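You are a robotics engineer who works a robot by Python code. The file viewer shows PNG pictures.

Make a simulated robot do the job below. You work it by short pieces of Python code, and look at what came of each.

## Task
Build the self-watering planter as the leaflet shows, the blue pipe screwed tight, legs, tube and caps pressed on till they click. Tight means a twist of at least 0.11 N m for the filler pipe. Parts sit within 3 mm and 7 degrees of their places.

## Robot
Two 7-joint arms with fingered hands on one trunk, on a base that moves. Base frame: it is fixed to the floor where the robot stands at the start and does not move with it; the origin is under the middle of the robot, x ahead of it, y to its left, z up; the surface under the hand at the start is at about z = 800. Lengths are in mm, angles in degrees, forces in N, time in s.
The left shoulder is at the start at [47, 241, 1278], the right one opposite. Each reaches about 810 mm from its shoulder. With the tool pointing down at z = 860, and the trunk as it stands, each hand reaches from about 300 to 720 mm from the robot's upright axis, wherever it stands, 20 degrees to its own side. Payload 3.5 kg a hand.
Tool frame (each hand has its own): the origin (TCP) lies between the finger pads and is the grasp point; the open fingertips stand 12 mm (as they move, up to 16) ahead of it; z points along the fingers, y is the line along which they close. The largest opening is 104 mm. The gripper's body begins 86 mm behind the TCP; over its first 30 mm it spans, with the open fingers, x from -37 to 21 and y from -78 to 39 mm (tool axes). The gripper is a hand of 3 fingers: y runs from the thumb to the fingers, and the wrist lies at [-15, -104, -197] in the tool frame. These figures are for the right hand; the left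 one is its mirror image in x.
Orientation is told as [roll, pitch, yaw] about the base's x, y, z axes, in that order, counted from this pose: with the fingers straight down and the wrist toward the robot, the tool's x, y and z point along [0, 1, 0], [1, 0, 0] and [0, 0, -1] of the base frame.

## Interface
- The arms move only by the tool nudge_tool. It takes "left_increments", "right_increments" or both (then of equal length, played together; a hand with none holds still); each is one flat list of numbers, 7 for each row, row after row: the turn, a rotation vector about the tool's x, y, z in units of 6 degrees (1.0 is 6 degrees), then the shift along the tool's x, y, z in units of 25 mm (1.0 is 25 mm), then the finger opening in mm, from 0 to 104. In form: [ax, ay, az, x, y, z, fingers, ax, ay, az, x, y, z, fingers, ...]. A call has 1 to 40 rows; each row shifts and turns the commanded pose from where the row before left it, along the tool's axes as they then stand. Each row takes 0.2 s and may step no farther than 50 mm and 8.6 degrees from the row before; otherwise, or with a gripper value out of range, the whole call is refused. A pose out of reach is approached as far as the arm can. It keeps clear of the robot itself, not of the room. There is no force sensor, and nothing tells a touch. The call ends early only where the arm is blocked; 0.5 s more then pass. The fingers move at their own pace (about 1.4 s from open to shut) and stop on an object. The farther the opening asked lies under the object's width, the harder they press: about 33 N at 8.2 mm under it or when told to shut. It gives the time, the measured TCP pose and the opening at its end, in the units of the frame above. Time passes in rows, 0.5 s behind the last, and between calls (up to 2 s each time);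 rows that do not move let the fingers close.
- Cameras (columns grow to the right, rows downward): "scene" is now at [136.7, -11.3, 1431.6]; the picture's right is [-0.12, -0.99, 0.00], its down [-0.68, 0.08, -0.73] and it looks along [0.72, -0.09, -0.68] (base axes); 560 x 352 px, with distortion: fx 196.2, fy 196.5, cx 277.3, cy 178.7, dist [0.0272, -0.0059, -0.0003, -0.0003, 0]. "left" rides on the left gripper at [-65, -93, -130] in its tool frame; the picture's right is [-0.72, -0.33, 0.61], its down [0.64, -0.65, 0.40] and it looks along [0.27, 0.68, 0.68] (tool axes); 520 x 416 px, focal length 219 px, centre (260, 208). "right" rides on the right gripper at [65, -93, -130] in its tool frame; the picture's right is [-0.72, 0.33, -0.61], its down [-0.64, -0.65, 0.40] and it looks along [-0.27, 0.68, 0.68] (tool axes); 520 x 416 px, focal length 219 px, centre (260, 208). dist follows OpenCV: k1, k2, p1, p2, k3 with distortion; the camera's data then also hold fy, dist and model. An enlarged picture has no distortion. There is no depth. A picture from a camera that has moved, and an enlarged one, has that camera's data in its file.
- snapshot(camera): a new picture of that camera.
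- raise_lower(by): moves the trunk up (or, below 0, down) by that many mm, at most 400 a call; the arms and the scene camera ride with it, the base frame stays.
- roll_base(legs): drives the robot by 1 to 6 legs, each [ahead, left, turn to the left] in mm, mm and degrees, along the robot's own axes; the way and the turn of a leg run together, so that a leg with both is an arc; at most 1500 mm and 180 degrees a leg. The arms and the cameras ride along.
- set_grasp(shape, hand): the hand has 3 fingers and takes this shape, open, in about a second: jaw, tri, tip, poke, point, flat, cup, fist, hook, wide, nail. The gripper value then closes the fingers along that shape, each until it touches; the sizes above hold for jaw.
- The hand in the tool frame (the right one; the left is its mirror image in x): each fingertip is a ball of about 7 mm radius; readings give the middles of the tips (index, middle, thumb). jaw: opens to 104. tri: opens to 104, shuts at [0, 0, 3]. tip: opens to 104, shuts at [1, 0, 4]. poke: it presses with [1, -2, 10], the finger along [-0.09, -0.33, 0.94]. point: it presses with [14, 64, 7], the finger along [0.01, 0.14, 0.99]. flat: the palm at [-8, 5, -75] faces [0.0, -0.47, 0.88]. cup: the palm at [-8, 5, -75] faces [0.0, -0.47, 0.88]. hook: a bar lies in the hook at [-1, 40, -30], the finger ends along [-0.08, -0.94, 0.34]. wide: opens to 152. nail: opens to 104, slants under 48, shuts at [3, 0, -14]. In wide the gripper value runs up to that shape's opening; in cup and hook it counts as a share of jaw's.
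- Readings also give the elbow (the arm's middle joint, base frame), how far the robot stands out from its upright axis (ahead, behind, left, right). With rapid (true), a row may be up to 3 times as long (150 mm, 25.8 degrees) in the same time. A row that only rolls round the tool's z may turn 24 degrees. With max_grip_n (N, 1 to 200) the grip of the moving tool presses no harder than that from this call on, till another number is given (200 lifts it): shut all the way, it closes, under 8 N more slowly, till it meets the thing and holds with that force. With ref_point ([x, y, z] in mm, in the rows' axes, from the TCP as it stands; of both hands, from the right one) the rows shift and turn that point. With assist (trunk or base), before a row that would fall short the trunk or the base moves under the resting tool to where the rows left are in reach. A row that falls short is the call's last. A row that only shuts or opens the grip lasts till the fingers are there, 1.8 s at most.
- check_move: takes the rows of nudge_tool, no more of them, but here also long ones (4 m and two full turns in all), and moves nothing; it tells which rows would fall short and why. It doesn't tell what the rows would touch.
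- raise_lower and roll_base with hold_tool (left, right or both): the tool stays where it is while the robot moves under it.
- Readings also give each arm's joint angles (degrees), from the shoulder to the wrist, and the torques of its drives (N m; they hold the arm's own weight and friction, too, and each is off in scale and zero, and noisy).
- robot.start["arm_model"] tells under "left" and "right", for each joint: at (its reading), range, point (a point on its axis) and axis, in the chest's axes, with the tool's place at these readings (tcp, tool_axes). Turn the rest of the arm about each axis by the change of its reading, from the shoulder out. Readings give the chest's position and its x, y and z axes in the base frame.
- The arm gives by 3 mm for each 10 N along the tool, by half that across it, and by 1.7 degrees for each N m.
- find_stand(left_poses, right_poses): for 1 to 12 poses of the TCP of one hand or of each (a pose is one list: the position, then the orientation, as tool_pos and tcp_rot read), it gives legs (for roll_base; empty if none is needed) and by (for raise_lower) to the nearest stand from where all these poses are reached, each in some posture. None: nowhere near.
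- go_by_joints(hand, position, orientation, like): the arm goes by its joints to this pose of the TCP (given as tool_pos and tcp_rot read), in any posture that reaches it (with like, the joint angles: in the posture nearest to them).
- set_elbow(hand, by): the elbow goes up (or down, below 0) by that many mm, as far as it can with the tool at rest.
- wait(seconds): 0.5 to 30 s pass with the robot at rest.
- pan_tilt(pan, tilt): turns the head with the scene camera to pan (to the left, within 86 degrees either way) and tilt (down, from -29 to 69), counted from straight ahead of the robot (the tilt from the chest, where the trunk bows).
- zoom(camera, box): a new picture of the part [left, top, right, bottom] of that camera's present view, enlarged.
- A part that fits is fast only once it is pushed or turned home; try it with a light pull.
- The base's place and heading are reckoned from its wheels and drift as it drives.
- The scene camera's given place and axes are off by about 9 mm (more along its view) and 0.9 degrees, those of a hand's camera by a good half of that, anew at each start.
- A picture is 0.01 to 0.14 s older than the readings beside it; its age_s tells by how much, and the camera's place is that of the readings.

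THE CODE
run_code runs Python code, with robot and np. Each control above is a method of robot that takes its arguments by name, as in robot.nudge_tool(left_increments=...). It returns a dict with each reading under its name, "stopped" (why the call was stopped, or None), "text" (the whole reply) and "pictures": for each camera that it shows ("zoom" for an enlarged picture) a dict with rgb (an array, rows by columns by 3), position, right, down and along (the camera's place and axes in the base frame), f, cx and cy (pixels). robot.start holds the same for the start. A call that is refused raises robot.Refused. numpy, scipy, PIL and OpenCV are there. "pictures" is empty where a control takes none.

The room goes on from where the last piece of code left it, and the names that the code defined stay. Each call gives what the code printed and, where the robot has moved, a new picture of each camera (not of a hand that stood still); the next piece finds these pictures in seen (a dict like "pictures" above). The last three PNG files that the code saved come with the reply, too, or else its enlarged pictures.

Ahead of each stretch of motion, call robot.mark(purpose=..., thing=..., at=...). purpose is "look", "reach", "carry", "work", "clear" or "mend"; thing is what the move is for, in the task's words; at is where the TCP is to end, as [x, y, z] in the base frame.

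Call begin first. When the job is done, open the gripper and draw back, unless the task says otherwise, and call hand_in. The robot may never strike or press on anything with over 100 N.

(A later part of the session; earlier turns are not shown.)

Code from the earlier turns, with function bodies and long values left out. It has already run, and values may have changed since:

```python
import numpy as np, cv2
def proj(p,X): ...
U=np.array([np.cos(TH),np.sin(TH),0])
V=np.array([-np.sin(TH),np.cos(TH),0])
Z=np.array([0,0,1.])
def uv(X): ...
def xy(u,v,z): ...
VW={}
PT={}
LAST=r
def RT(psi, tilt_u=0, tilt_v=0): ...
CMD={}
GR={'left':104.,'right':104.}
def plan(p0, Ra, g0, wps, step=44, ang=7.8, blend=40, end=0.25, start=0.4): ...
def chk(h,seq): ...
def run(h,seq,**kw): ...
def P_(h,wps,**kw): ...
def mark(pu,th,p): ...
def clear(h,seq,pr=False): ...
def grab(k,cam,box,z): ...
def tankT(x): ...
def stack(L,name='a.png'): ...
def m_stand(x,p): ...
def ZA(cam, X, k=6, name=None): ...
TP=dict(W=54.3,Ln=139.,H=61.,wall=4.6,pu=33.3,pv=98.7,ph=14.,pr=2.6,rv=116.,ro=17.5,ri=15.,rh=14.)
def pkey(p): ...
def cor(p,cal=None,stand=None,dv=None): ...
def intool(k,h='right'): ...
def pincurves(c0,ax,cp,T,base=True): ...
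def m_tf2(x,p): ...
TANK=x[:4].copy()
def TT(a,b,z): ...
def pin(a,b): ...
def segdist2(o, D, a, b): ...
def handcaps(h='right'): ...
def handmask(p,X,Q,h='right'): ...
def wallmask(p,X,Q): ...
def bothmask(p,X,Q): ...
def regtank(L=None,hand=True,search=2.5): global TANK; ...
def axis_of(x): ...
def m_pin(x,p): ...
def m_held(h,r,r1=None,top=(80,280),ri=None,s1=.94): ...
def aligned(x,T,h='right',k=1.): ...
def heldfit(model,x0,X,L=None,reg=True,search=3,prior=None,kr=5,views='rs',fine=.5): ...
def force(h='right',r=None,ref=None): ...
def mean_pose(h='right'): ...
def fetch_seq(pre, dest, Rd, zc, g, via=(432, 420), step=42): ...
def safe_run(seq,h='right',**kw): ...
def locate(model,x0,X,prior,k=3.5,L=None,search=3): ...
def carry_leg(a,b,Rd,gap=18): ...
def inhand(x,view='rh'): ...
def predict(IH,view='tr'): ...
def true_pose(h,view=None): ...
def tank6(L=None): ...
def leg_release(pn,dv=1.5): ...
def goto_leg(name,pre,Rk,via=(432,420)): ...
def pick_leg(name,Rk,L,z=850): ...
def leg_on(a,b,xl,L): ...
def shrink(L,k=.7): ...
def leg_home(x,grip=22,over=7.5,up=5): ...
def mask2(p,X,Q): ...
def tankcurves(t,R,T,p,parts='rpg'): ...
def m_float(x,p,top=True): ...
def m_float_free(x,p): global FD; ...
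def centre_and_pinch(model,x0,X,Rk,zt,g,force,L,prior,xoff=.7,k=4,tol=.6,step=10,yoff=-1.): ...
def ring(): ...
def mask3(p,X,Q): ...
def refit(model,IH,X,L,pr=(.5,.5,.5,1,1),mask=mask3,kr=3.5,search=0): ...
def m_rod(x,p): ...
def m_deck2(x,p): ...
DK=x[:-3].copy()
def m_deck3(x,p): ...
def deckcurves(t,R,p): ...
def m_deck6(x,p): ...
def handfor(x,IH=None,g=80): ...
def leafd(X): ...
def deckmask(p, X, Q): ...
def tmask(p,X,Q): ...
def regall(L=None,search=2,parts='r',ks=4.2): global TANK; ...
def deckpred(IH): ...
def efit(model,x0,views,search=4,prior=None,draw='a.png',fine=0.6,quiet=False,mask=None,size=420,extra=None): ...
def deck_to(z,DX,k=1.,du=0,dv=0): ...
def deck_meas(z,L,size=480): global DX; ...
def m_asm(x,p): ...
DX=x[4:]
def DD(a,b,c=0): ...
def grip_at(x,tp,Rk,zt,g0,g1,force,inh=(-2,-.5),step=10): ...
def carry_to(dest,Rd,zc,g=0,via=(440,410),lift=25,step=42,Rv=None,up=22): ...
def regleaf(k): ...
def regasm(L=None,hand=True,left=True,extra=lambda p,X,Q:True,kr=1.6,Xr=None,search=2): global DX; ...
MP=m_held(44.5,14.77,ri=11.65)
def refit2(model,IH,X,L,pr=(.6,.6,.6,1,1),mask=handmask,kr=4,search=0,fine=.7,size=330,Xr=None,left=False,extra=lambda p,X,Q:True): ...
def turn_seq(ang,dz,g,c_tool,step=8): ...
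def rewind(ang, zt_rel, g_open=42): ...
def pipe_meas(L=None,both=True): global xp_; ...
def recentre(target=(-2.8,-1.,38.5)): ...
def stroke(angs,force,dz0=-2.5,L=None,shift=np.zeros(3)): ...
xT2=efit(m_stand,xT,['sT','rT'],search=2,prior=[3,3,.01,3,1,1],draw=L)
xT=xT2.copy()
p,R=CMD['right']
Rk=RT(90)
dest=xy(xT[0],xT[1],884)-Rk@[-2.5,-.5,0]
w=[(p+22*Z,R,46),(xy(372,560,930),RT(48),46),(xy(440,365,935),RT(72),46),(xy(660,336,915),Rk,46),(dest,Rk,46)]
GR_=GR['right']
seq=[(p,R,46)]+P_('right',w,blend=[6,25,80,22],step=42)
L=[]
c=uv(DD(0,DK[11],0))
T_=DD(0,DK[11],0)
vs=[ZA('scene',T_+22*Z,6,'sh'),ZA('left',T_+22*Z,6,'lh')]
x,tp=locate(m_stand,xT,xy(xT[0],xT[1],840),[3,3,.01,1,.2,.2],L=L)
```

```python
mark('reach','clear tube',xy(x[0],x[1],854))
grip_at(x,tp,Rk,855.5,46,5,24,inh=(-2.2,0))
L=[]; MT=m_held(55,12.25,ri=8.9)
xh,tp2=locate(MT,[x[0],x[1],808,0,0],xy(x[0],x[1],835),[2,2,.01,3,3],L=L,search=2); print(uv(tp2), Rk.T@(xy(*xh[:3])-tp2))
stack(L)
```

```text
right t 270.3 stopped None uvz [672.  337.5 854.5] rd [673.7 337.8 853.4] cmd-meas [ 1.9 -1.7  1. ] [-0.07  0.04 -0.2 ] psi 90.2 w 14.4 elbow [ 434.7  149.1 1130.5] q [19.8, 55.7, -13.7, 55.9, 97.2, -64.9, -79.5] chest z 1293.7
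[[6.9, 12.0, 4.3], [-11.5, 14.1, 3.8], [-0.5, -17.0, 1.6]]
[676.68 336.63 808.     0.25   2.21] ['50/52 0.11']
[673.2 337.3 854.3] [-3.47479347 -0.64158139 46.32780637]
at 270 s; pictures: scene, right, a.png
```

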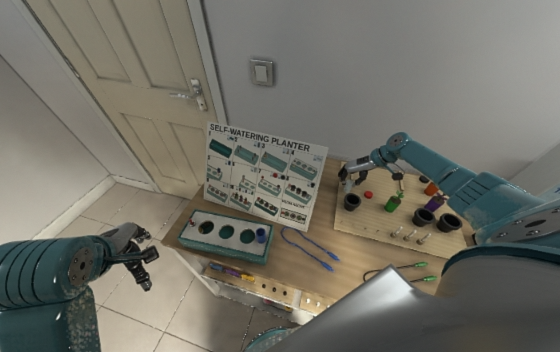

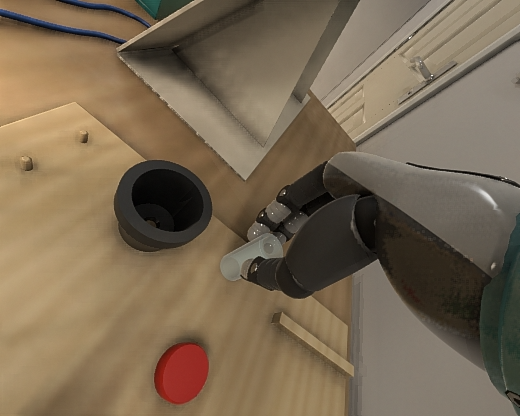

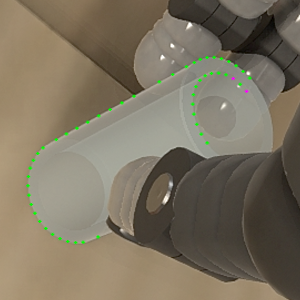

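```python
p,R=CMD['right']; Rd=RT(95); B1=DD(0,DK[8],0); print(uv(B1))
dest=B1+(900-856.25+46.3)*Z-Rd@[-3,0,0]+1.5*U
w=[(p+24*Z,R,5),(xy(650,336,925),R,5),(xy(440,350,962),RT(88),5),(xy(375,600,965),RT(92),5),(dest+14*Z,Rd,5),(dest,Rd,5)]
seq=P_('right',w,blend=[6,20,80,60,10],step=42,start=.25)
clear('right',seq,pr=True); r=chk('right',seq)
```

```text
[346.6 820.7 856.2]
[673.9 335.8 865.8] [192, 209, 145, 212, 233]
[668.7 335.9 889.5] [178, 196, 131, 209, 232]
[647.1 336.3 921.7] [150, 171, 102, 206, 229]
[607.8 338.8 932.4] [123, 147, 74, 210, 223]
[567.3 341.5 939.6] [103, 130, 60, 220, 223]
[526.8 344.2 946.7] [95, 124, 69, 237, 231]
[486.8 350.6 953.6] [100, 126, 92, 255, 242]
[451.6 370.7 959.2] [104, 126, 114, 265, 246]
[428.  404.  962.3] [106, 120, 131, 263, 239]
[415.8 443.3 963.1] [111, 114, 145, 254, 225]
[405.4 483.1 963.6] [122, 121, 156, 249, 216]
[395.  523.  964.1] [133, 132, 168, 250, 215]
[384.9 563.  964.5] [144, 142, 179, 258, 221]
[376.2 603.3 964.5] [154, 152, 189, 266, 230]
[369.2 643.9 964. ] [162, 159, 197, 273, 237]
[363.5 684.7 963.2] [168, 166, 204, 279, 242]
[358.  725.5 962.3] [175, 172, 211, 284, 248]
[352.5 766.3 961.5] [181, 178, 218, 290, 253]
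[348.  799.4 960.7] [187, 183, 223, 294, 258]
[345.3 819.7 956.5] [188, 184, 225, 295, 259]
[345.2 820.4 946.3] [183, 179, 220, 290, 254]
min leaflet dist finger,thumb,knuckle,cam,wrist [ 95 114  60 206 215]
21 rows: every row is in reach
at 270 s; pictures: scene
```

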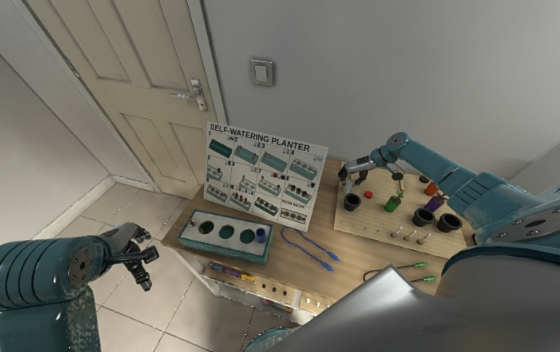

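```python
mark('carry','clear tube',dest); run('right',seq)
L=[]; regasm(L,Xr=B1-40*V); B1=DD(0,DK[8],0)
t,Rm=true_pose('right','tr'); Bt=t+Rm@[-3.4,-.6,46.3]
vs=[ZA('right',Bt+22*Z,4,'rh'),ZA('scene',Bt+22*Z,6,'sh'),ZA('left',Bt+22*Z,5,'lh')]
xh=efit(MT,[*uv(Bt),0,2],vs,search=2,prior=[2,2,1.5,3,3],mask=handmask,draw=L,size=330); IH=inhand(xh,'tr'); print(IH, uv(B1))
stack(L)
```

```text
right t 275.0 stopped None uvz [340.2 817.8 947.5] rd [342.3 818.9 948.6] cmd-meas [ 4.9  2.7 -1.2] [-0.09  0.09 -0.37] psi 95.4 w 13.8 elbow [ 361.4  440.7 1094. ] q [49.2, 1.4, -47.7, 74.8, 35.9, -68.4, -3.4] chest z 1292.4
tank/deck [353.02 703.93   3.75 354.1  705.3    3.7 ] moved [ 0.    0.06 -0.04 -0.02  0.01 -0.01]
hand cam offset [ 0.83  0.59 -1.08]
[346.31 816.95 900.43  -0.65   2.69] ['47/51 0.19', '37/43 0.18', '72/76 0.20']
(array([-5.02340386, -1.95040923, 45.95207141]), array([ 0.00517192,  0.04921782, -0.99877468])) [346.6 820.7 856.2]
at 275 s; pictures: scene, right, a.png
```

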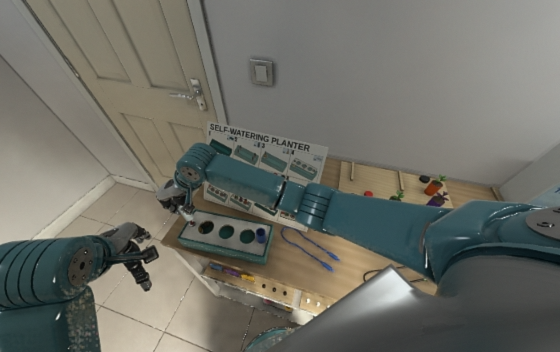

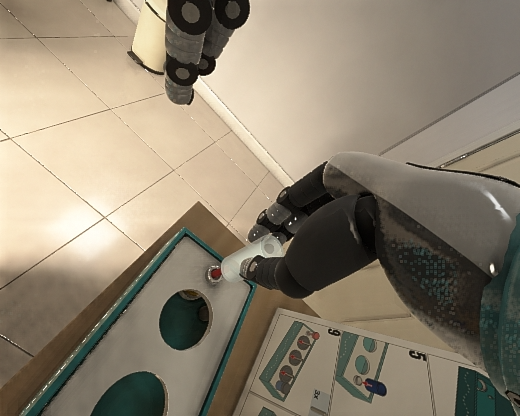

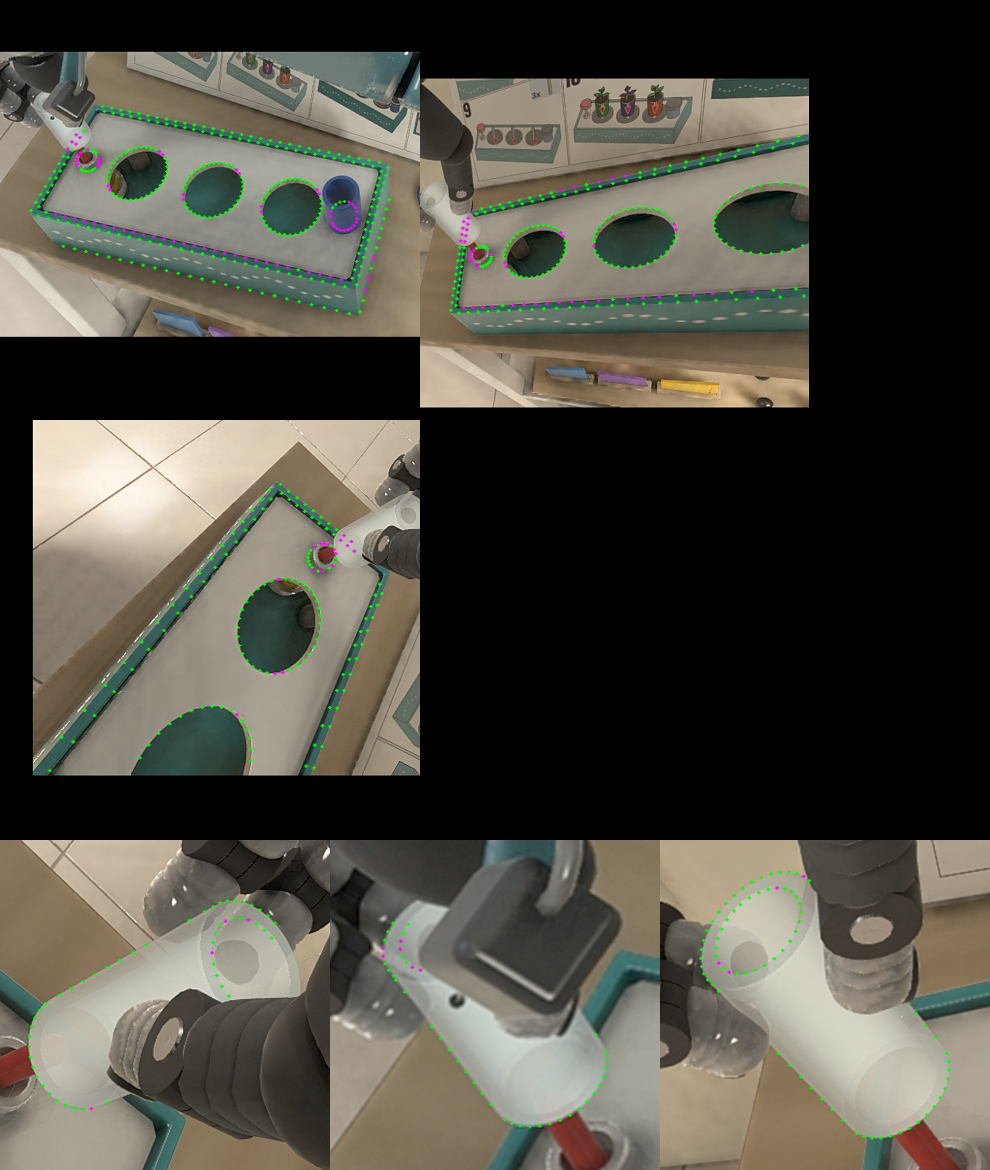

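```python
L=[]; vs=[ZA('right',B1+12*Z,6,'rb'),ZA('scene',B1+12*Z,6,'sb'),ZA('left',B1+12*Z,6,'lb')]
c=uv(B1)
def mkb(p,X,Q):
    o=p['position']; D=X-o; dist=np.linalg.norm(D,axis=1); D=D/dist[:,None]
    d,tt=segdist2(o,D,B1+7*Z,B1+34*Z); return handmask(p,X,Q)&~((d<4.2)&(tt<dist))
xb=efit(m_stand,[c[0],c[1],856.25,863.4,8.54,5.5],vs,search=1,prior=[2,2,.01,1,.5,1],mask=mkb,draw=L,size=400); print(c)
xr=efit(m_held(26,3.25,top=None,s1=.6),[c[0],c[1],864,0,0],vs,search=2,prior=[2,2,.01,3,3],draw=L,size=400)
stack(L)
```

```text
[346.79 821.23 856.25 863.52   8.99   5.79] ['89/89 0.17', '77/91 0.15', '87/90 0.18']
[346.6 820.7 856.2]
[344.6  819.2  864.     2.83   2.25] ['37/40 0.26', '34/40 0.23', '37/40 0.23']
at 275 s; pictures: a.png
```

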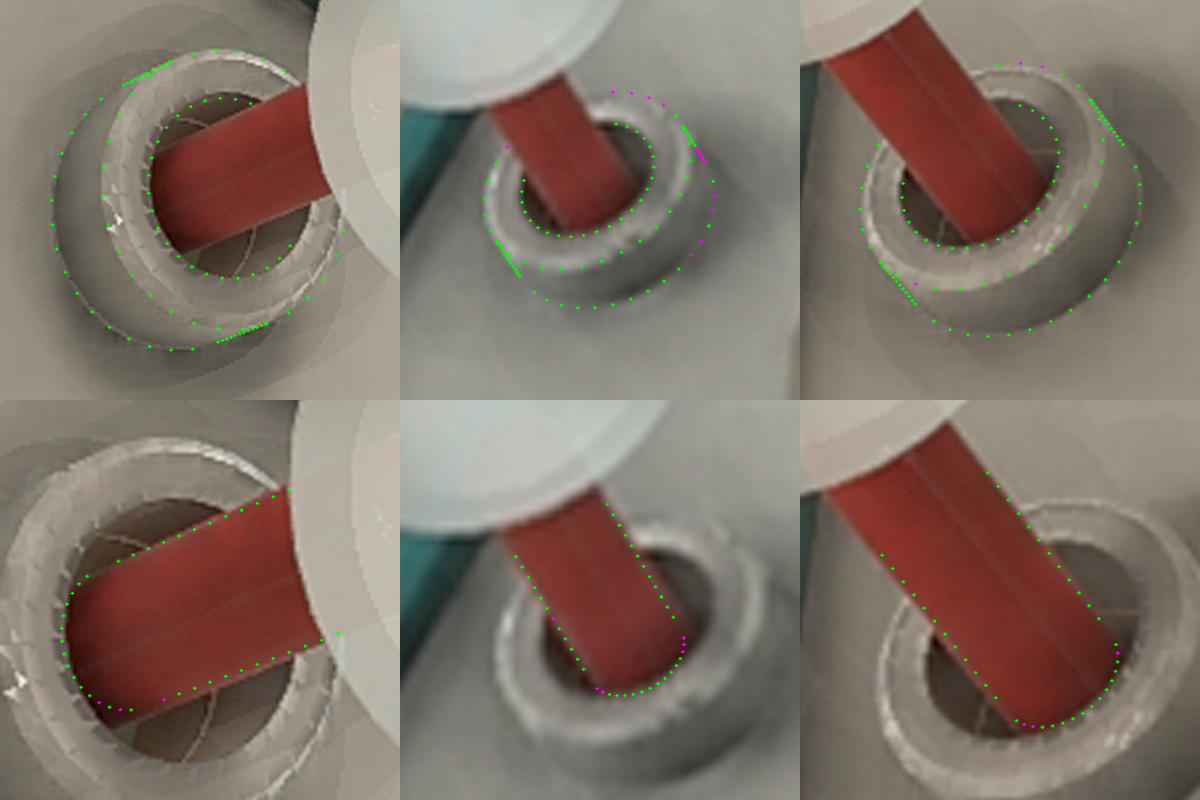

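```python
T1=xy(xb[0],xb[1],856.25)
p1,R1=aligned(xh,T1+38*Z); p2=p1-(38-10.5)*Z
mark('carry','clear tube',p2); run('right',P_('right',[(p1,R1,5),(p2,R1,5)],step=11,blend=[2]))
def tube_meas(L,search=0):
    global xh,xb
    regasm(Xr=B1-40*V); x0=predict(IH); Bt=xy(*x0[:3])
    vs=[ZA('right',Bt+20*Z,4.5,'rh'),ZA('scene',Bt+20*Z,6,'sh'),ZA('left',Bt+20*Z,5.5,'lh')]
    xh=efit(MT,x0,vs,search=search,prior=[1,1,1,1.5,1.5],mask=handmask,draw=L,size=380,extra=lambda p:m_stand(xb,p)); print('pred',x0.round(2),'err',(xh[:2]-xb[:2]).round(2),'inhand',inhand(xh,'tr')[0].round(2))
L=[]; tube_meas(L); stack(L)
```

```text
right t 276.7 stopped None uvz [341.9 824.  913. ] rd [342.5 823.  911.4] cmd-meas [ 4.2 -1.5 -0.2] [ 0.   -0.06 -0.43] psi 95.4 w 15.5 elbow [ 352.3  433.5 1080.7] q [46.1, 1.4, -47.7, 70.7, 35.9, -60.2, -6.6] chest z 1292.5
tank/deck [353.02 703.94   3.76 354.07 705.31   3.69] moved [ 0.    0.01  0.   -0.03  0.   -0.  ]
hand cam offset [ 0.13 -1.24 -1.61]
[346.62 823.33 866.03   0.52  -1.35] ['51/53 0.19', '35/42 0.26', '70/75 0.18']
pred [346.67 823.45 865.33   0.17   0.1 ] err [-0.17  2.09] inhand [-4.96 -2.03 45.25]
at 277 s; pictures: scene, right, a.png
```

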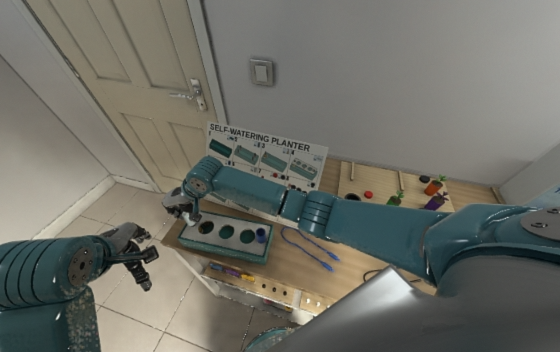

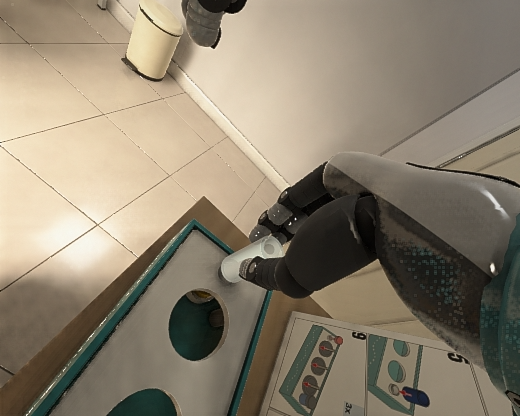

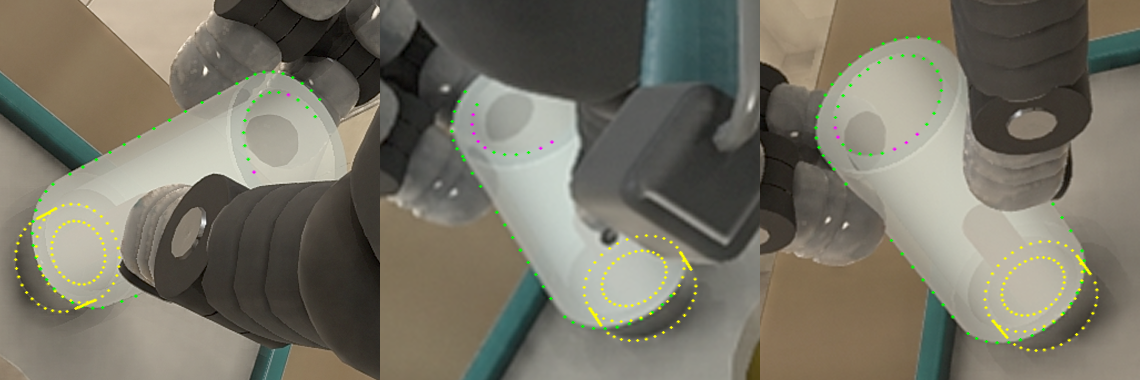

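```python
IH=inhand(xh,'tr')
p1,R1=aligned(xh,T1+8.8*Z,k=.8)
run('right',[(p1,R1,5)])
L=[]; tube_meas(L); stack(L)
```

```text
right t 277.2 stopped None uvz [341.3 821.4 912. ] rd [342.1 821.  912.4] cmd-meas [ 4.7 -0.  -0.3] [-0.08 -0.21 -0.34] psi 95.3 w 15.6 elbow [ 351.3  431.6 1084. ] q [46.4, 1.2, -48.0, 70.7, 35.6, -61.3, -6.2] chest z 1292.5
tank/deck [353.02 703.96   3.75 354.06 705.31   3.69] moved [-0.    0.03 -0.01 -0.01  0.   -0.  ]
hand cam offset [ 0.16 -0.13 -0.51]
[346.46 821.39 865.72   0.53  -0.2 ] ['46/51 0.14', '34/40 0.20', '69/75 0.20']
pred [346.26 821.02 866.2    0.25  -0.36] err [-0.33  0.15] inhand [-5.18 -1.7  45.75]
at 277 s; pictures: scene, a.png
```

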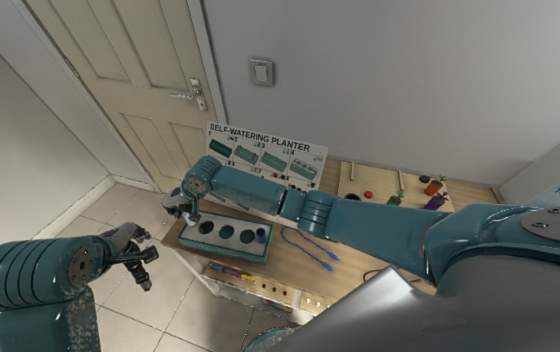

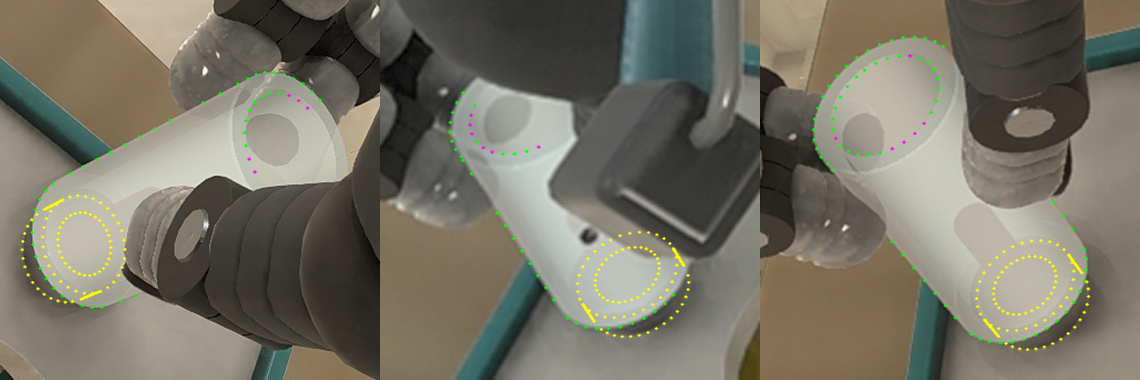

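```python
print(TP)
IH=inhand(xh,'tr'); p,R=CMD['right']; e=(xb[0]-xh[0])*U+(xb[1]-xh[1])*V
mark('work','clear tube',p-14*Z)
run('right',[(p+e*.8-2*Z,R,5),(p+e*.8-4.5*Z,R,5),(p+e*.8-8*Z,R,5)])
L=[]; tube_meas(L); stack(L); print(LAST['right_fingertips'],LAST['right_joint torques'])
```

```text
{'W': np.float64(54.69441328357702), 'Ln': np.float64(139.6021276757793), 'H': np.float64(60.362352315506364), 'wall': np.float64(4.56824154328756), 'pu': np.float64(32.87200249200684), 'pv': np.float64(97.81676065074302), 'ph': np.float64(17.7192137132942), 'pr': np.float64(2.951017709220848), 'rv': np.float64(115.68470443441647), 'ro': np.float64(17.245436377033123), 'ri': np.float64(14.257187499420066), 'rh': np.float64(17.540320531601253), 'fl': np.float64(5.839291397005238)}
right t 278.1 stopped None uvz [342.1 820.8 903. ] rd [340.8 821.3 904.6] cmd-meas [4.2 0.4 0.7] [-0.07 -0.19 -0.29] psi 95.3 w 15.6 elbow [ 352.4  431.6 1083.4] q [46.1, 1.0, -48.1, 69.4, 35.6, -60.1, -6.9] chest z 1292.4
tank/deck [353.03 703.98   3.75 354.08 705.3    3.66] moved [ 0.01  0.01  0.    0.02 -0.01 -0.03]
hand cam offset [-0.31  0.63  0.54]
[346.68 821.51 857.97   0.56  -0.17] ['45/51 0.12', '31/38 0.12', '69/75 0.19']
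pred [346.73 821.59 857.77   0.51  -0.19] err [-0.1   0.28] inhand [-5.13 -1.76 45.55]
[[5.4, 10.7, 2.8], [-10.0, 13.3, 4.0], [-0.5, -17.4, 1.5]] [11.1, -3.33, 2.0, 4.75, 0.02, 0.61, -0.03]
at 278 s; pictures: scene, right, a.png
```

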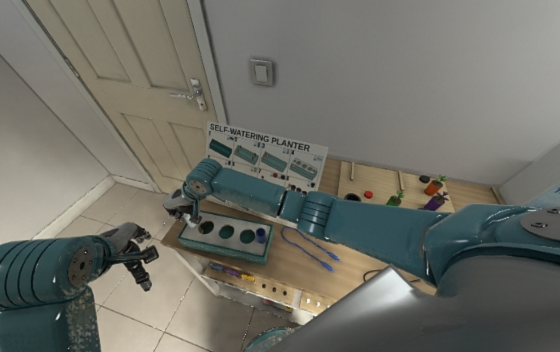

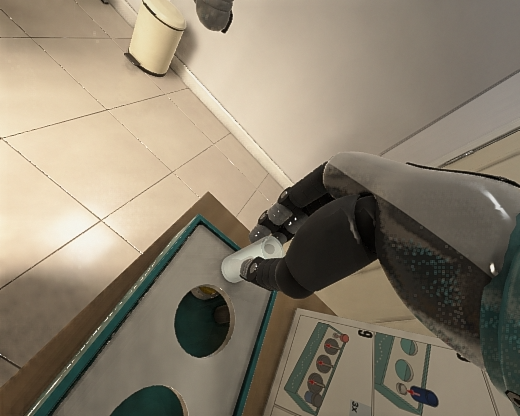

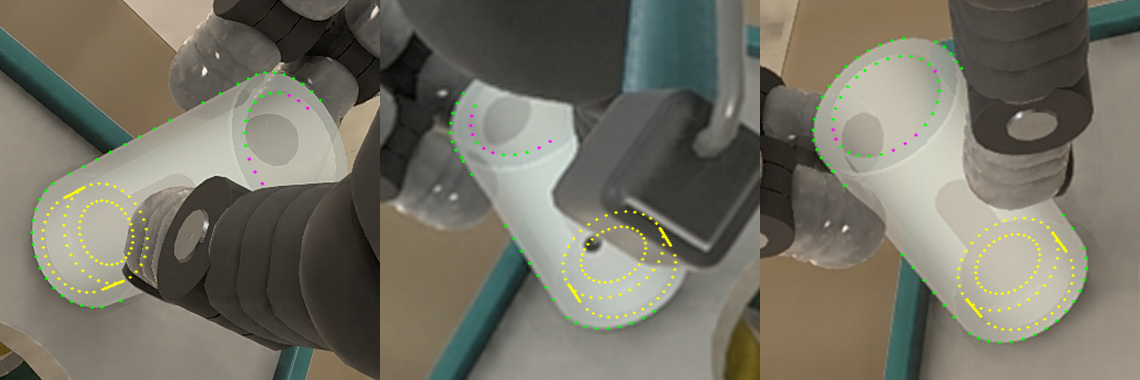

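```python
p,R=CMD['right']; pT0=p.copy()
run('right',[(p-3*Z,R,5),(p-6*Z,R,5),(p-9*Z,R,5)])
def deck6(L=None,left=True,right=False,mk=handmask):
    vs=[ZA('scene',TT(0,0,50),4.6,'ts')]+([ZA('left',TT(0,20,55),2.1,'tl')] if left else [])
    x=efit(lambda d,p:m_asm(np.r_[TANK[0],TANK[1],800,TANK[3],d],p),DX,vs,search=0,prior=[1,1,9,9,9,1],draw=L,mask=mk,quiet=True,fine=1.)
    t,R=tankT(x); print('deck6',x.round(2),'z at left boss, pipe',round(float((t+R@[0,115.6,0])[2]),2),round(float((t+R@[0,-116,0])[2]),2)); return x
L=[]; tube_meas(L); deck6(L); stack(L); print(LAST['right_fingertips'],LAST['right_joint torques'])
```

```text
right t 279.1 stopped None uvz [340.4 822.3 900.7] rd [339.9 822.  901.5] cmd-meas [ 5.8 -1.1 -6. ] [-0.39 -0.28 -0.32] psi 95.3 w 15.7 elbow [ 347.   434.2 1079.2] q [45.8, 0.8, -48.2, 68.6, 35.5, -59.0, -7.3] chest z 1294.0
tank/deck [353.03 703.94   3.72 354.54 705.47   3.93] moved [ 0.   -0.03 -0.03  0.46  0.17  0.27]
hand cam offset [ 0.67 -0.43 -0.45]
[346.87 821.46 856.38  -0.37  -0.08] ['46/49 0.12', '29/35 0.15', '63/68 0.20']
pred [346.   822.26 854.46   0.6   -0.51] err [0.09 0.23] inhand [-5.97 -2.51 43.79]
deck6 [354.19 705.32 856.92  -0.5   -0.01   3.68] z at left boss, pipe 855.91 857.92
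[[5.7, 10.0, 2.9], [-11.2, 14.1, 3.8], [0.6, -16.0, 1.7]] [7.12, -0.94, 0.23, 2.2, -0.38, 0.11, -0.08]
at 279 s; pictures: scene, right, a.png
```

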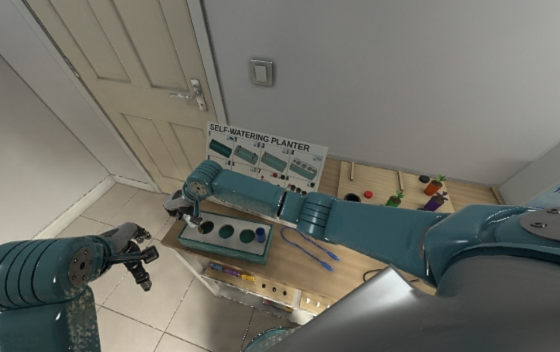

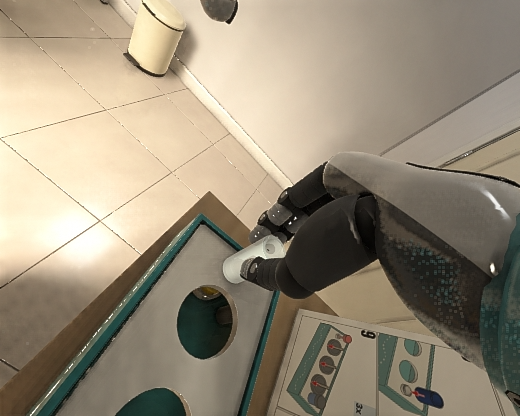

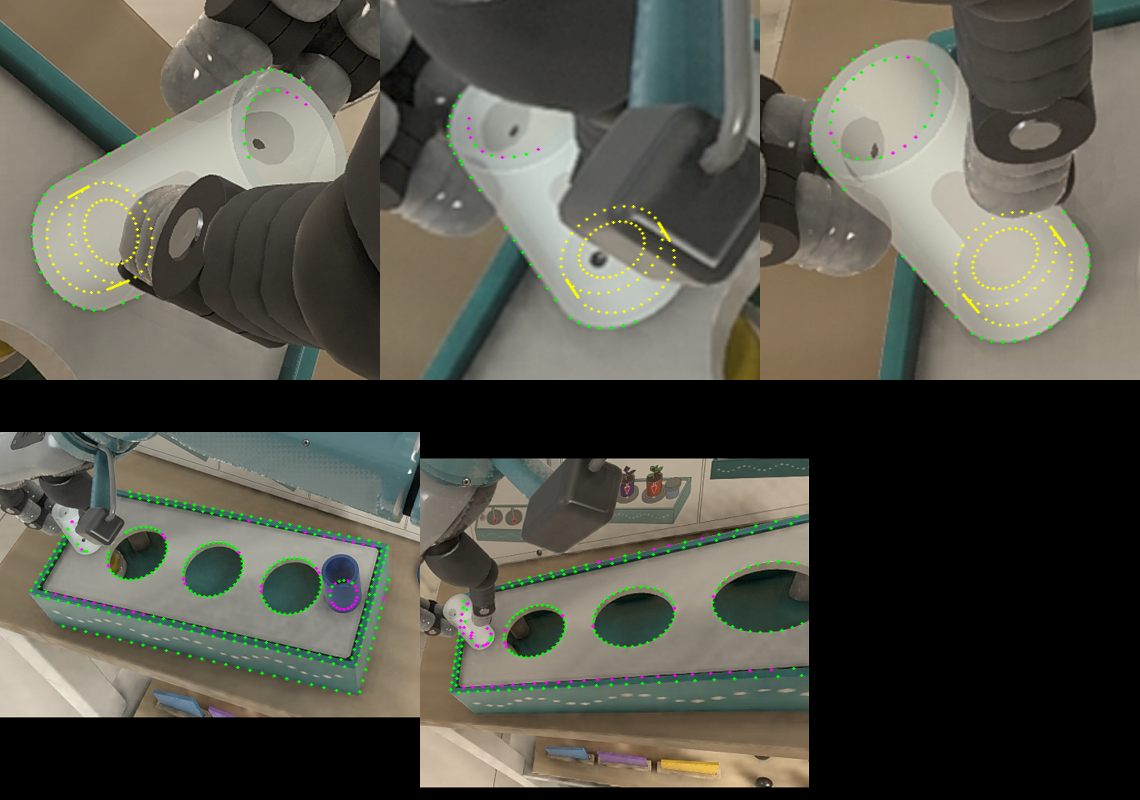

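```python
DX=np.r_[354.15,705.3,856.25,0,0,3.68]
p,R=CMD['right']
run('right',[(p+4*Z,R,5),(p+8*Z,R,5),(p+12.5*Z,R,5)])
L=[]; x6=deck6(L); x0=np.r_[xh[:2],860,0,0]; Bt=xy(*x0[:3])
vs=[ZA('scene',Bt+20*Z,6,'sh'),ZA('left',Bt+20*Z,5.5,'lh')]
xh=efit(MT,x0,vs,search=2,prior=[1,1,3,1.5,1.5],mask=handmask,draw=L,size=380); stack(L); print(LAST['right_fingertips'],LAST['right_joint torques'])
```

```text
right t 280.2 stopped None uvz [341.9 820.6 907.2] rd [341.8 820.3 907.3] cmd-meas [4.4 0.6 0.1] [-0.18 -0.15 -0.2 ] psi 95.2 w 15.7 elbow [ 354.1  433.9 1081.5] q [46.0, 1.2, -48.0, 70.1, 35.4, -60.6, -6.6] chest z 1293.4
deck6 [353.26 705.07 858.46   0.61   1.9    3.46] z at left boss, pipe 859.69 857.22
[347.33 821.64 858.47   1.4   -0.86] ['16/37 0.14', '61/73 0.15']
[[5.8, 11.2, 3.1], [-10.1, 14.1, 3.8], [-0.7, -16.6, 1.6]] [11.75, -3.57, 2.54, 5.76, 0.11, 0.82, 0.05]
at 280 s; pictures: scene, right, a.png
```

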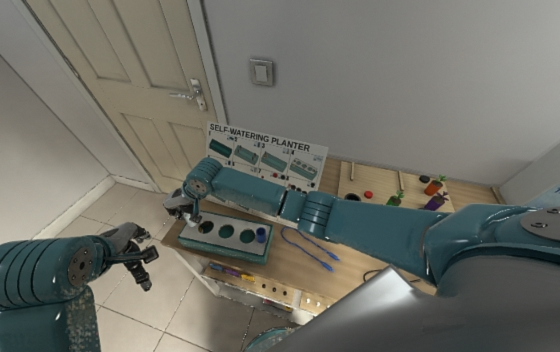

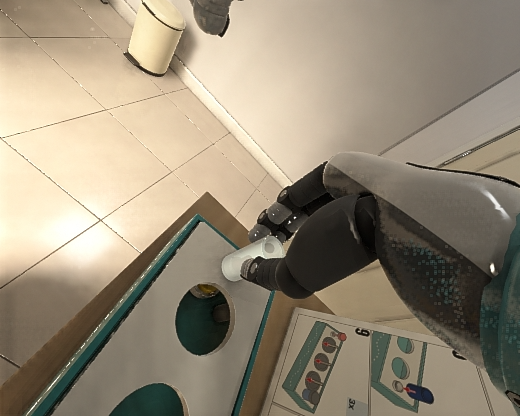

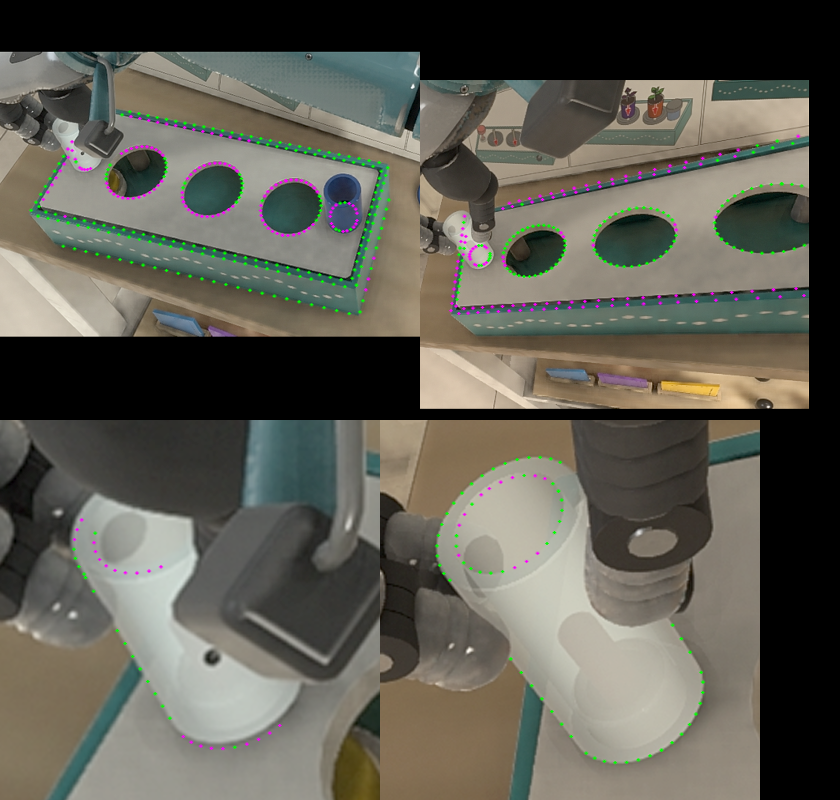

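```python
def regcams(left=True):
    grab('s8','scene',[200,120,330,190],4); regleaf('s8')
    if left: grab('l8','left',[285,0,520,110],2.2); regleaf('l8')
regcams()
L=[]; x6=deck6(L); x0=np.r_[346.8,821.3,860,0,0]; Bt=xy(*x0[:3])
vs=[ZA('scene',Bt+20*Z,6,'sh'),ZA('left',Bt+20*Z,5.5,'lh')]
xh=efit(MT,x0,vs,search=2,prior=[1,1,3,1.5,1.5],mask=handmask,draw=L,size=380); stack(L)
```

```text
deck6 [354.34 705.39 858.67   1.01   1.61   3.79] z at left boss, pipe 860.71 856.62
[347.48 821.76 860.12   1.23  -1.01] ['29/37 0.14', '66/74 0.19']
at 280 s; pictures: a.png
```

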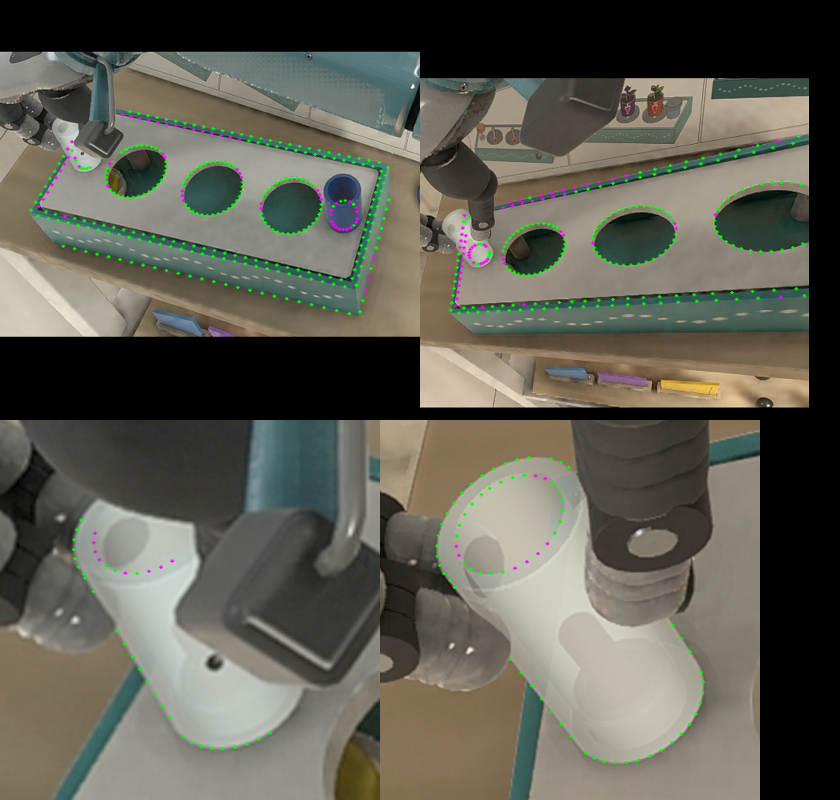

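```python
L=[]; c=uv(PT['red']); ZA('scene',xy(c[0],c[1],814),6,'sR')
xR=efit(m_stand,[c[0],c[1],808,820.4,15.2],['s5b','s0','r0','r14'],search=1.5,prior=[3,3,.01,3,1],draw=L,size=280); stack(L,'b.png')
p,R=CMD['right']; pd=p-5.2*Z
Rk=RT(105,0,-2.5); dest=xy(xR[0],xR[1],846)-Rk@[-2.3,0,0]+1.5*U
GR['right']=5
s0=[(p-2.6*Z,R,5),(pd,R,5),(pd,R,48)]
w=[(pd+24*Z,R,48),(xy(372,620,945),RT(97),48),(xy(440,345,945),RT(100),50),(xy(655,262,915),Rk,50),(dest+25*Z,Rk,50),(dest,Rk,50)]
seq=plan(pd,R,48,w,blend=[10,60,80,30,10],step=44)
clear('right',seq,pr=True); r=chk('right',s0+seq)
```

```text
[674.33 254.44 808.   819.97  15.19] ['59/72 0.19', '59/72 0.20', '59/72 0.15', '65/72 0.15']
[346.3 820.9 919.1] [172, 162, 206, 274, 237]
[349.8 793.3 928.7] [172, 162, 206, 274, 237]
[355.2 751.3 932.6] [168, 157, 202, 269, 232]
[360.6 709.3 936.6] [163, 152, 197, 264, 227]
[366.  667.4 940.5] [158, 147, 193, 259, 222]
[372.7 625.5 943.3] [152, 141, 186, 252, 216]
[381.2 583.9 944.8] [143, 132, 178, 243, 207]
[391.1 542.6 945. ] [133, 121, 168, 233, 196]
[401.3 501.3 945. ] [123, 110, 157, 229, 193]
[411.6 460.  945. ] [112, 106, 147, 233, 198]
[421.8 418.8 945. ] [102, 117, 136, 245, 212]
[437.8 379.6 944. ] [96, 136, 124, 258, 227]
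[464.2 346.6 941.2] [96, 154, 114, 265, 239]
[499.1 323.  936.7] [101, 169, 105, 267, 246]
[538.1 307.1 931.3] [111, 184, 102, 266, 252]
[577.4 291.9 925.8] [132, 205, 113, 272, 265]
[616.8 276.8 920.3] [160, 232, 135, 284, 285]
[653.9 262.2 907.7] [193, 262, 164, 300, 307]
[670.3 255.3 878.7] [217, 284, 186, 312, 318]
[673.6 253.8 856.6] [227, 294, 196, 317, 321]
[673.6 253.8 846. ] [231, 297, 199, 318, 322]
min leaflet dist finger,thumb,knuckle,cam,wrist [ 96 106 102 229 193]
24 rows: every row is in reach
at 280 s; pictures: scene, b.png
```

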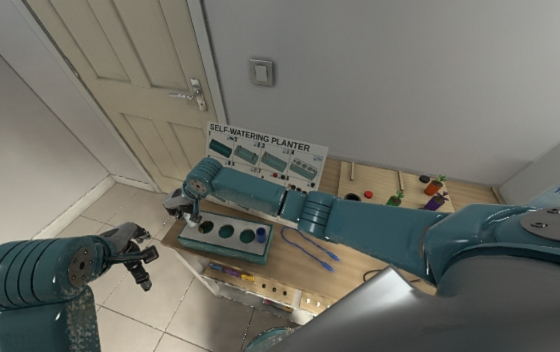

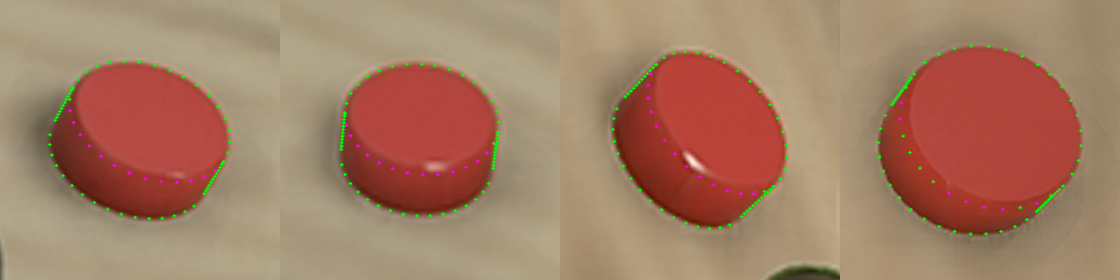

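```python
w[0]=(pd+36*Z,R,48)
seq=plan(pd,R,48,w,blend=[10,60,80,30,10],step=44); print([uv(s[0]) for s in seq[:4]])
mark('clear','clear tube',pd); run('right',s0)
mark('reach','red cap',dest); safe_run(seq)
L=[]; regasm(L,hand=False); B1=DD(0,DK[8],0); c=uv(B1)
vs=[ZA('scene',B1+28*Z,6,'sh'),ZA('left',B1+28*Z,5.5,'lh')]
xtube=efit(MT,[c[0]+.2,c[1]+.5,856.25,0,0],vs,search=1,prior=[1,1,2,1,1],draw=L,size=380)
x,tp=locate(m_stand,xR,xy(xR[0],xR[1],814),[3,3,.01,.3,.1],L=L); print(uv(tp))
stack(L)
```

```text
[array([346.3, 821.2, 919.3]), array([348.4, 804.2, 938.7]), array([353.9, 761.5, 940.1]), array([359.4, 718.7, 941.6])]
right t 282.1 stopped None uvz [341.6 821.1 902.5] rd [342.7 820.5 902.6] cmd-meas [ 4.6  0.1 -0.5] [-0.19 -0.19 -0.43] psi 95.4 w 48.3 elbow [ 349.7  433.8 1078.4] q [45.8, 1.0, -48.1, 69.4, 35.5, -59.9, -7.0] chest z 1293.4
right t 287.3 stopped None uvz [670.  256.7 843.6] rd [672.1 257.7 843.7] cmd-meas [ 3.6 -2.8  2.4] [ 0.03 -0.16 -0.42] psi 105.4 w 49.5 elbow [ 471.1  203.  1162.3] q [44.2, 54.8, -49.7, 14.2, 123.7, -81.9, -121.5] chest z 1295.8
tank/deck [353.02 703.96   3.77 354.15 705.19   3.67] moved [-0.01  0.02  0.05  0.   -0.11 -0.01]
[347.42 821.72 855.63  -0.49  -0.54] ['71/90 0.16', '79/90 0.19']
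[674.86 254.43 808.   820.11  15.26] ['36/44 0.15']
[671.9 256.3 844.4]
at 287 s; pictures: scene, right, a.png
```

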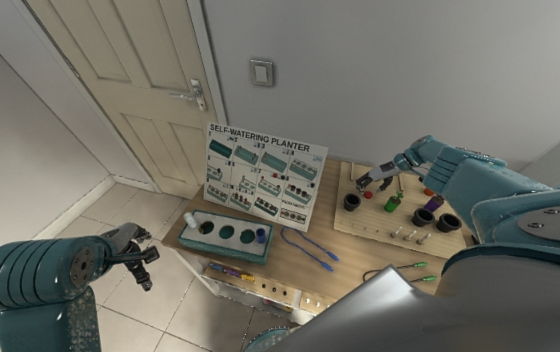

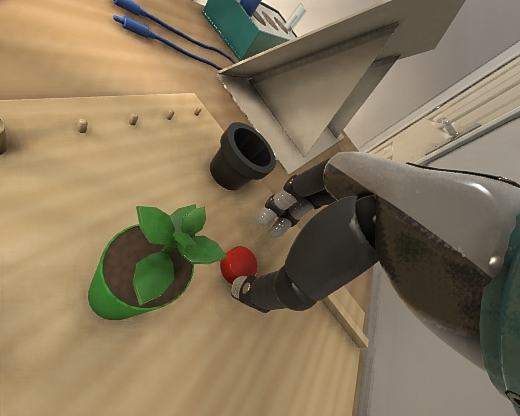

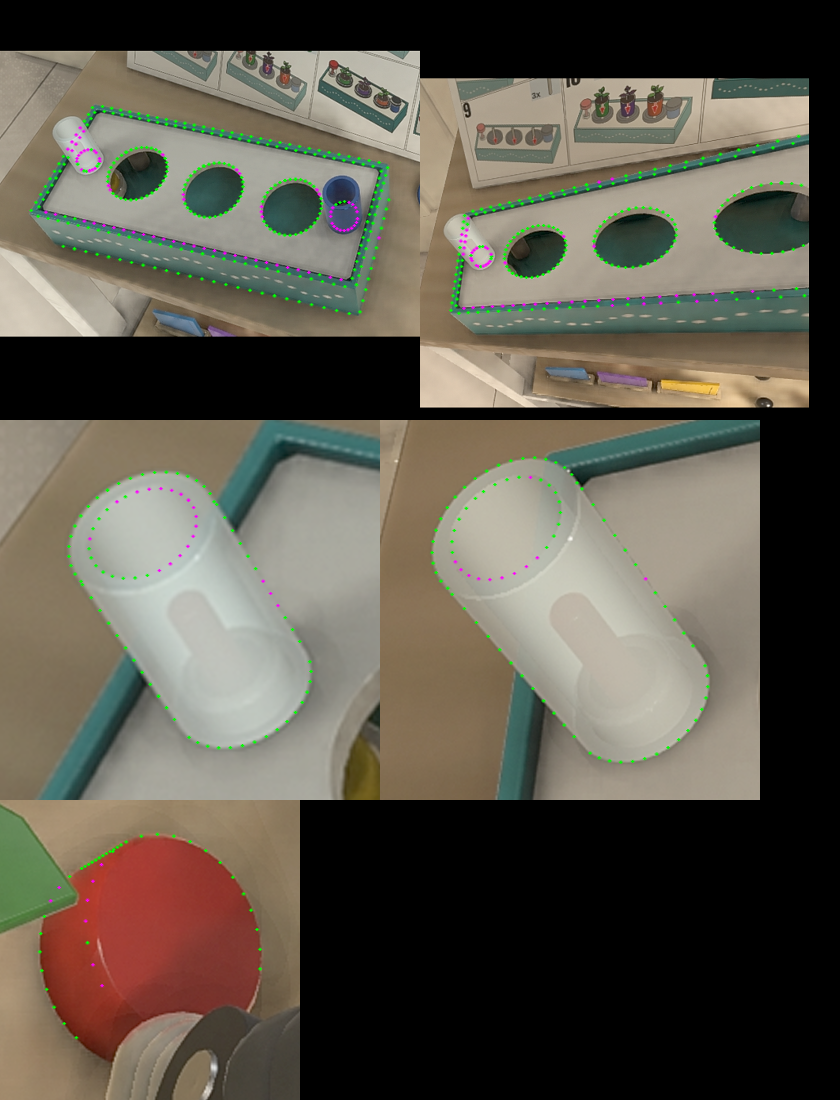

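```python
zt=820.3
G=xy(x[0],x[1],zt)-Rk@[-2.3,0,0]+(CMD['right'][0]-tp)*[1,1,0]*.6
print(uv(G),'cam',uv(G+Rk@[65,-93,-130]),'wrist',uv(G+Rk@[-15,-104,-197]))
r=chk('right',P_('right',[(G,Rk,50)],step=10)); print(r['text'][:400])
m=robot.start['arm_model']['right']; print([j['range'] for j in (m['joints'] if 'joints' in m else m)] if isinstance(m,(list,)) or 'joints' in m else m)
print(LAST['right_fingertips'])
```

```text
[673.7 252.4 820.3] cam [636.4 140.3 946.1] wrist [ 717.3  147.6 1012.6]
5 rows: right hand would fall short: row 1, 2, 3, 4 (row 1: the arm is stretched; short by 4.0 mm and 0.0 degrees; the last pose is in reach with the trunk moved by -150.0 mm; with assist the robot looks for a place from which the rows are in reach)
right hand would fall short: row 1, 2, 3, 4 (row 1: the arm is stretched; short by 4.0 mm and 0.0 degrees; the last pose is in reach with the trunk moved by -150.0 mm; with assist the robot looks for a place from which the rows are in reach)
right fingertips at the last pose, as now bent (base frame): [[700.0, -158.0, 816.0], [716.0, -164.0, 816.0], [683.0, -221.0, 815.0]]
{'at': [15.98, 13.04, -7.58, 134.86, 8.79, -107.5, 15.2], 'range': [[-66.0, 170.0], [-23.0, 147.0], [-147.0, 147.0], [2.0, 144.0], [-164.0, 164.0], [-115.0, 115.0], [-172.0, 172.0]], 'point': [[20.0, -173.5, 0.0], [20.0, -240.5, 0.0], [44.3, -260.9, -84.7], [128.5, -304.9, -275.4], [197.3, -284.6, -215.3], [290.5, -237.2, -57.4], [326.8, -237.2, -98.7]], 'axis': [[0.0, -1.0, 0.0], [-0.9613, 0.0, -0.2753], [0.2682, -0.2257, -0.9365], [0.0652, -0.9657, 0.2514], [0.4921, 0.2503, 0.8338], [0.1971, -0.9649, 0.1733], [0.6607, 0.0002, -0.7506]], 'slides': [False, False, False, False, False, False, False], 'tcp': [409.6, -222.1, -246.2], 'tool_axes': [[-0.0003, 1.0, -0.0001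], [0.9971, 0.0003, 0.0759], [0.0759, 0.0, -0.9971]]}
[[5.7, 31.7, 4.4], [-11.4, 31.8, 3.8], [0.3, -33.6, 2.2]]
at 287 s; pictures: scene
```

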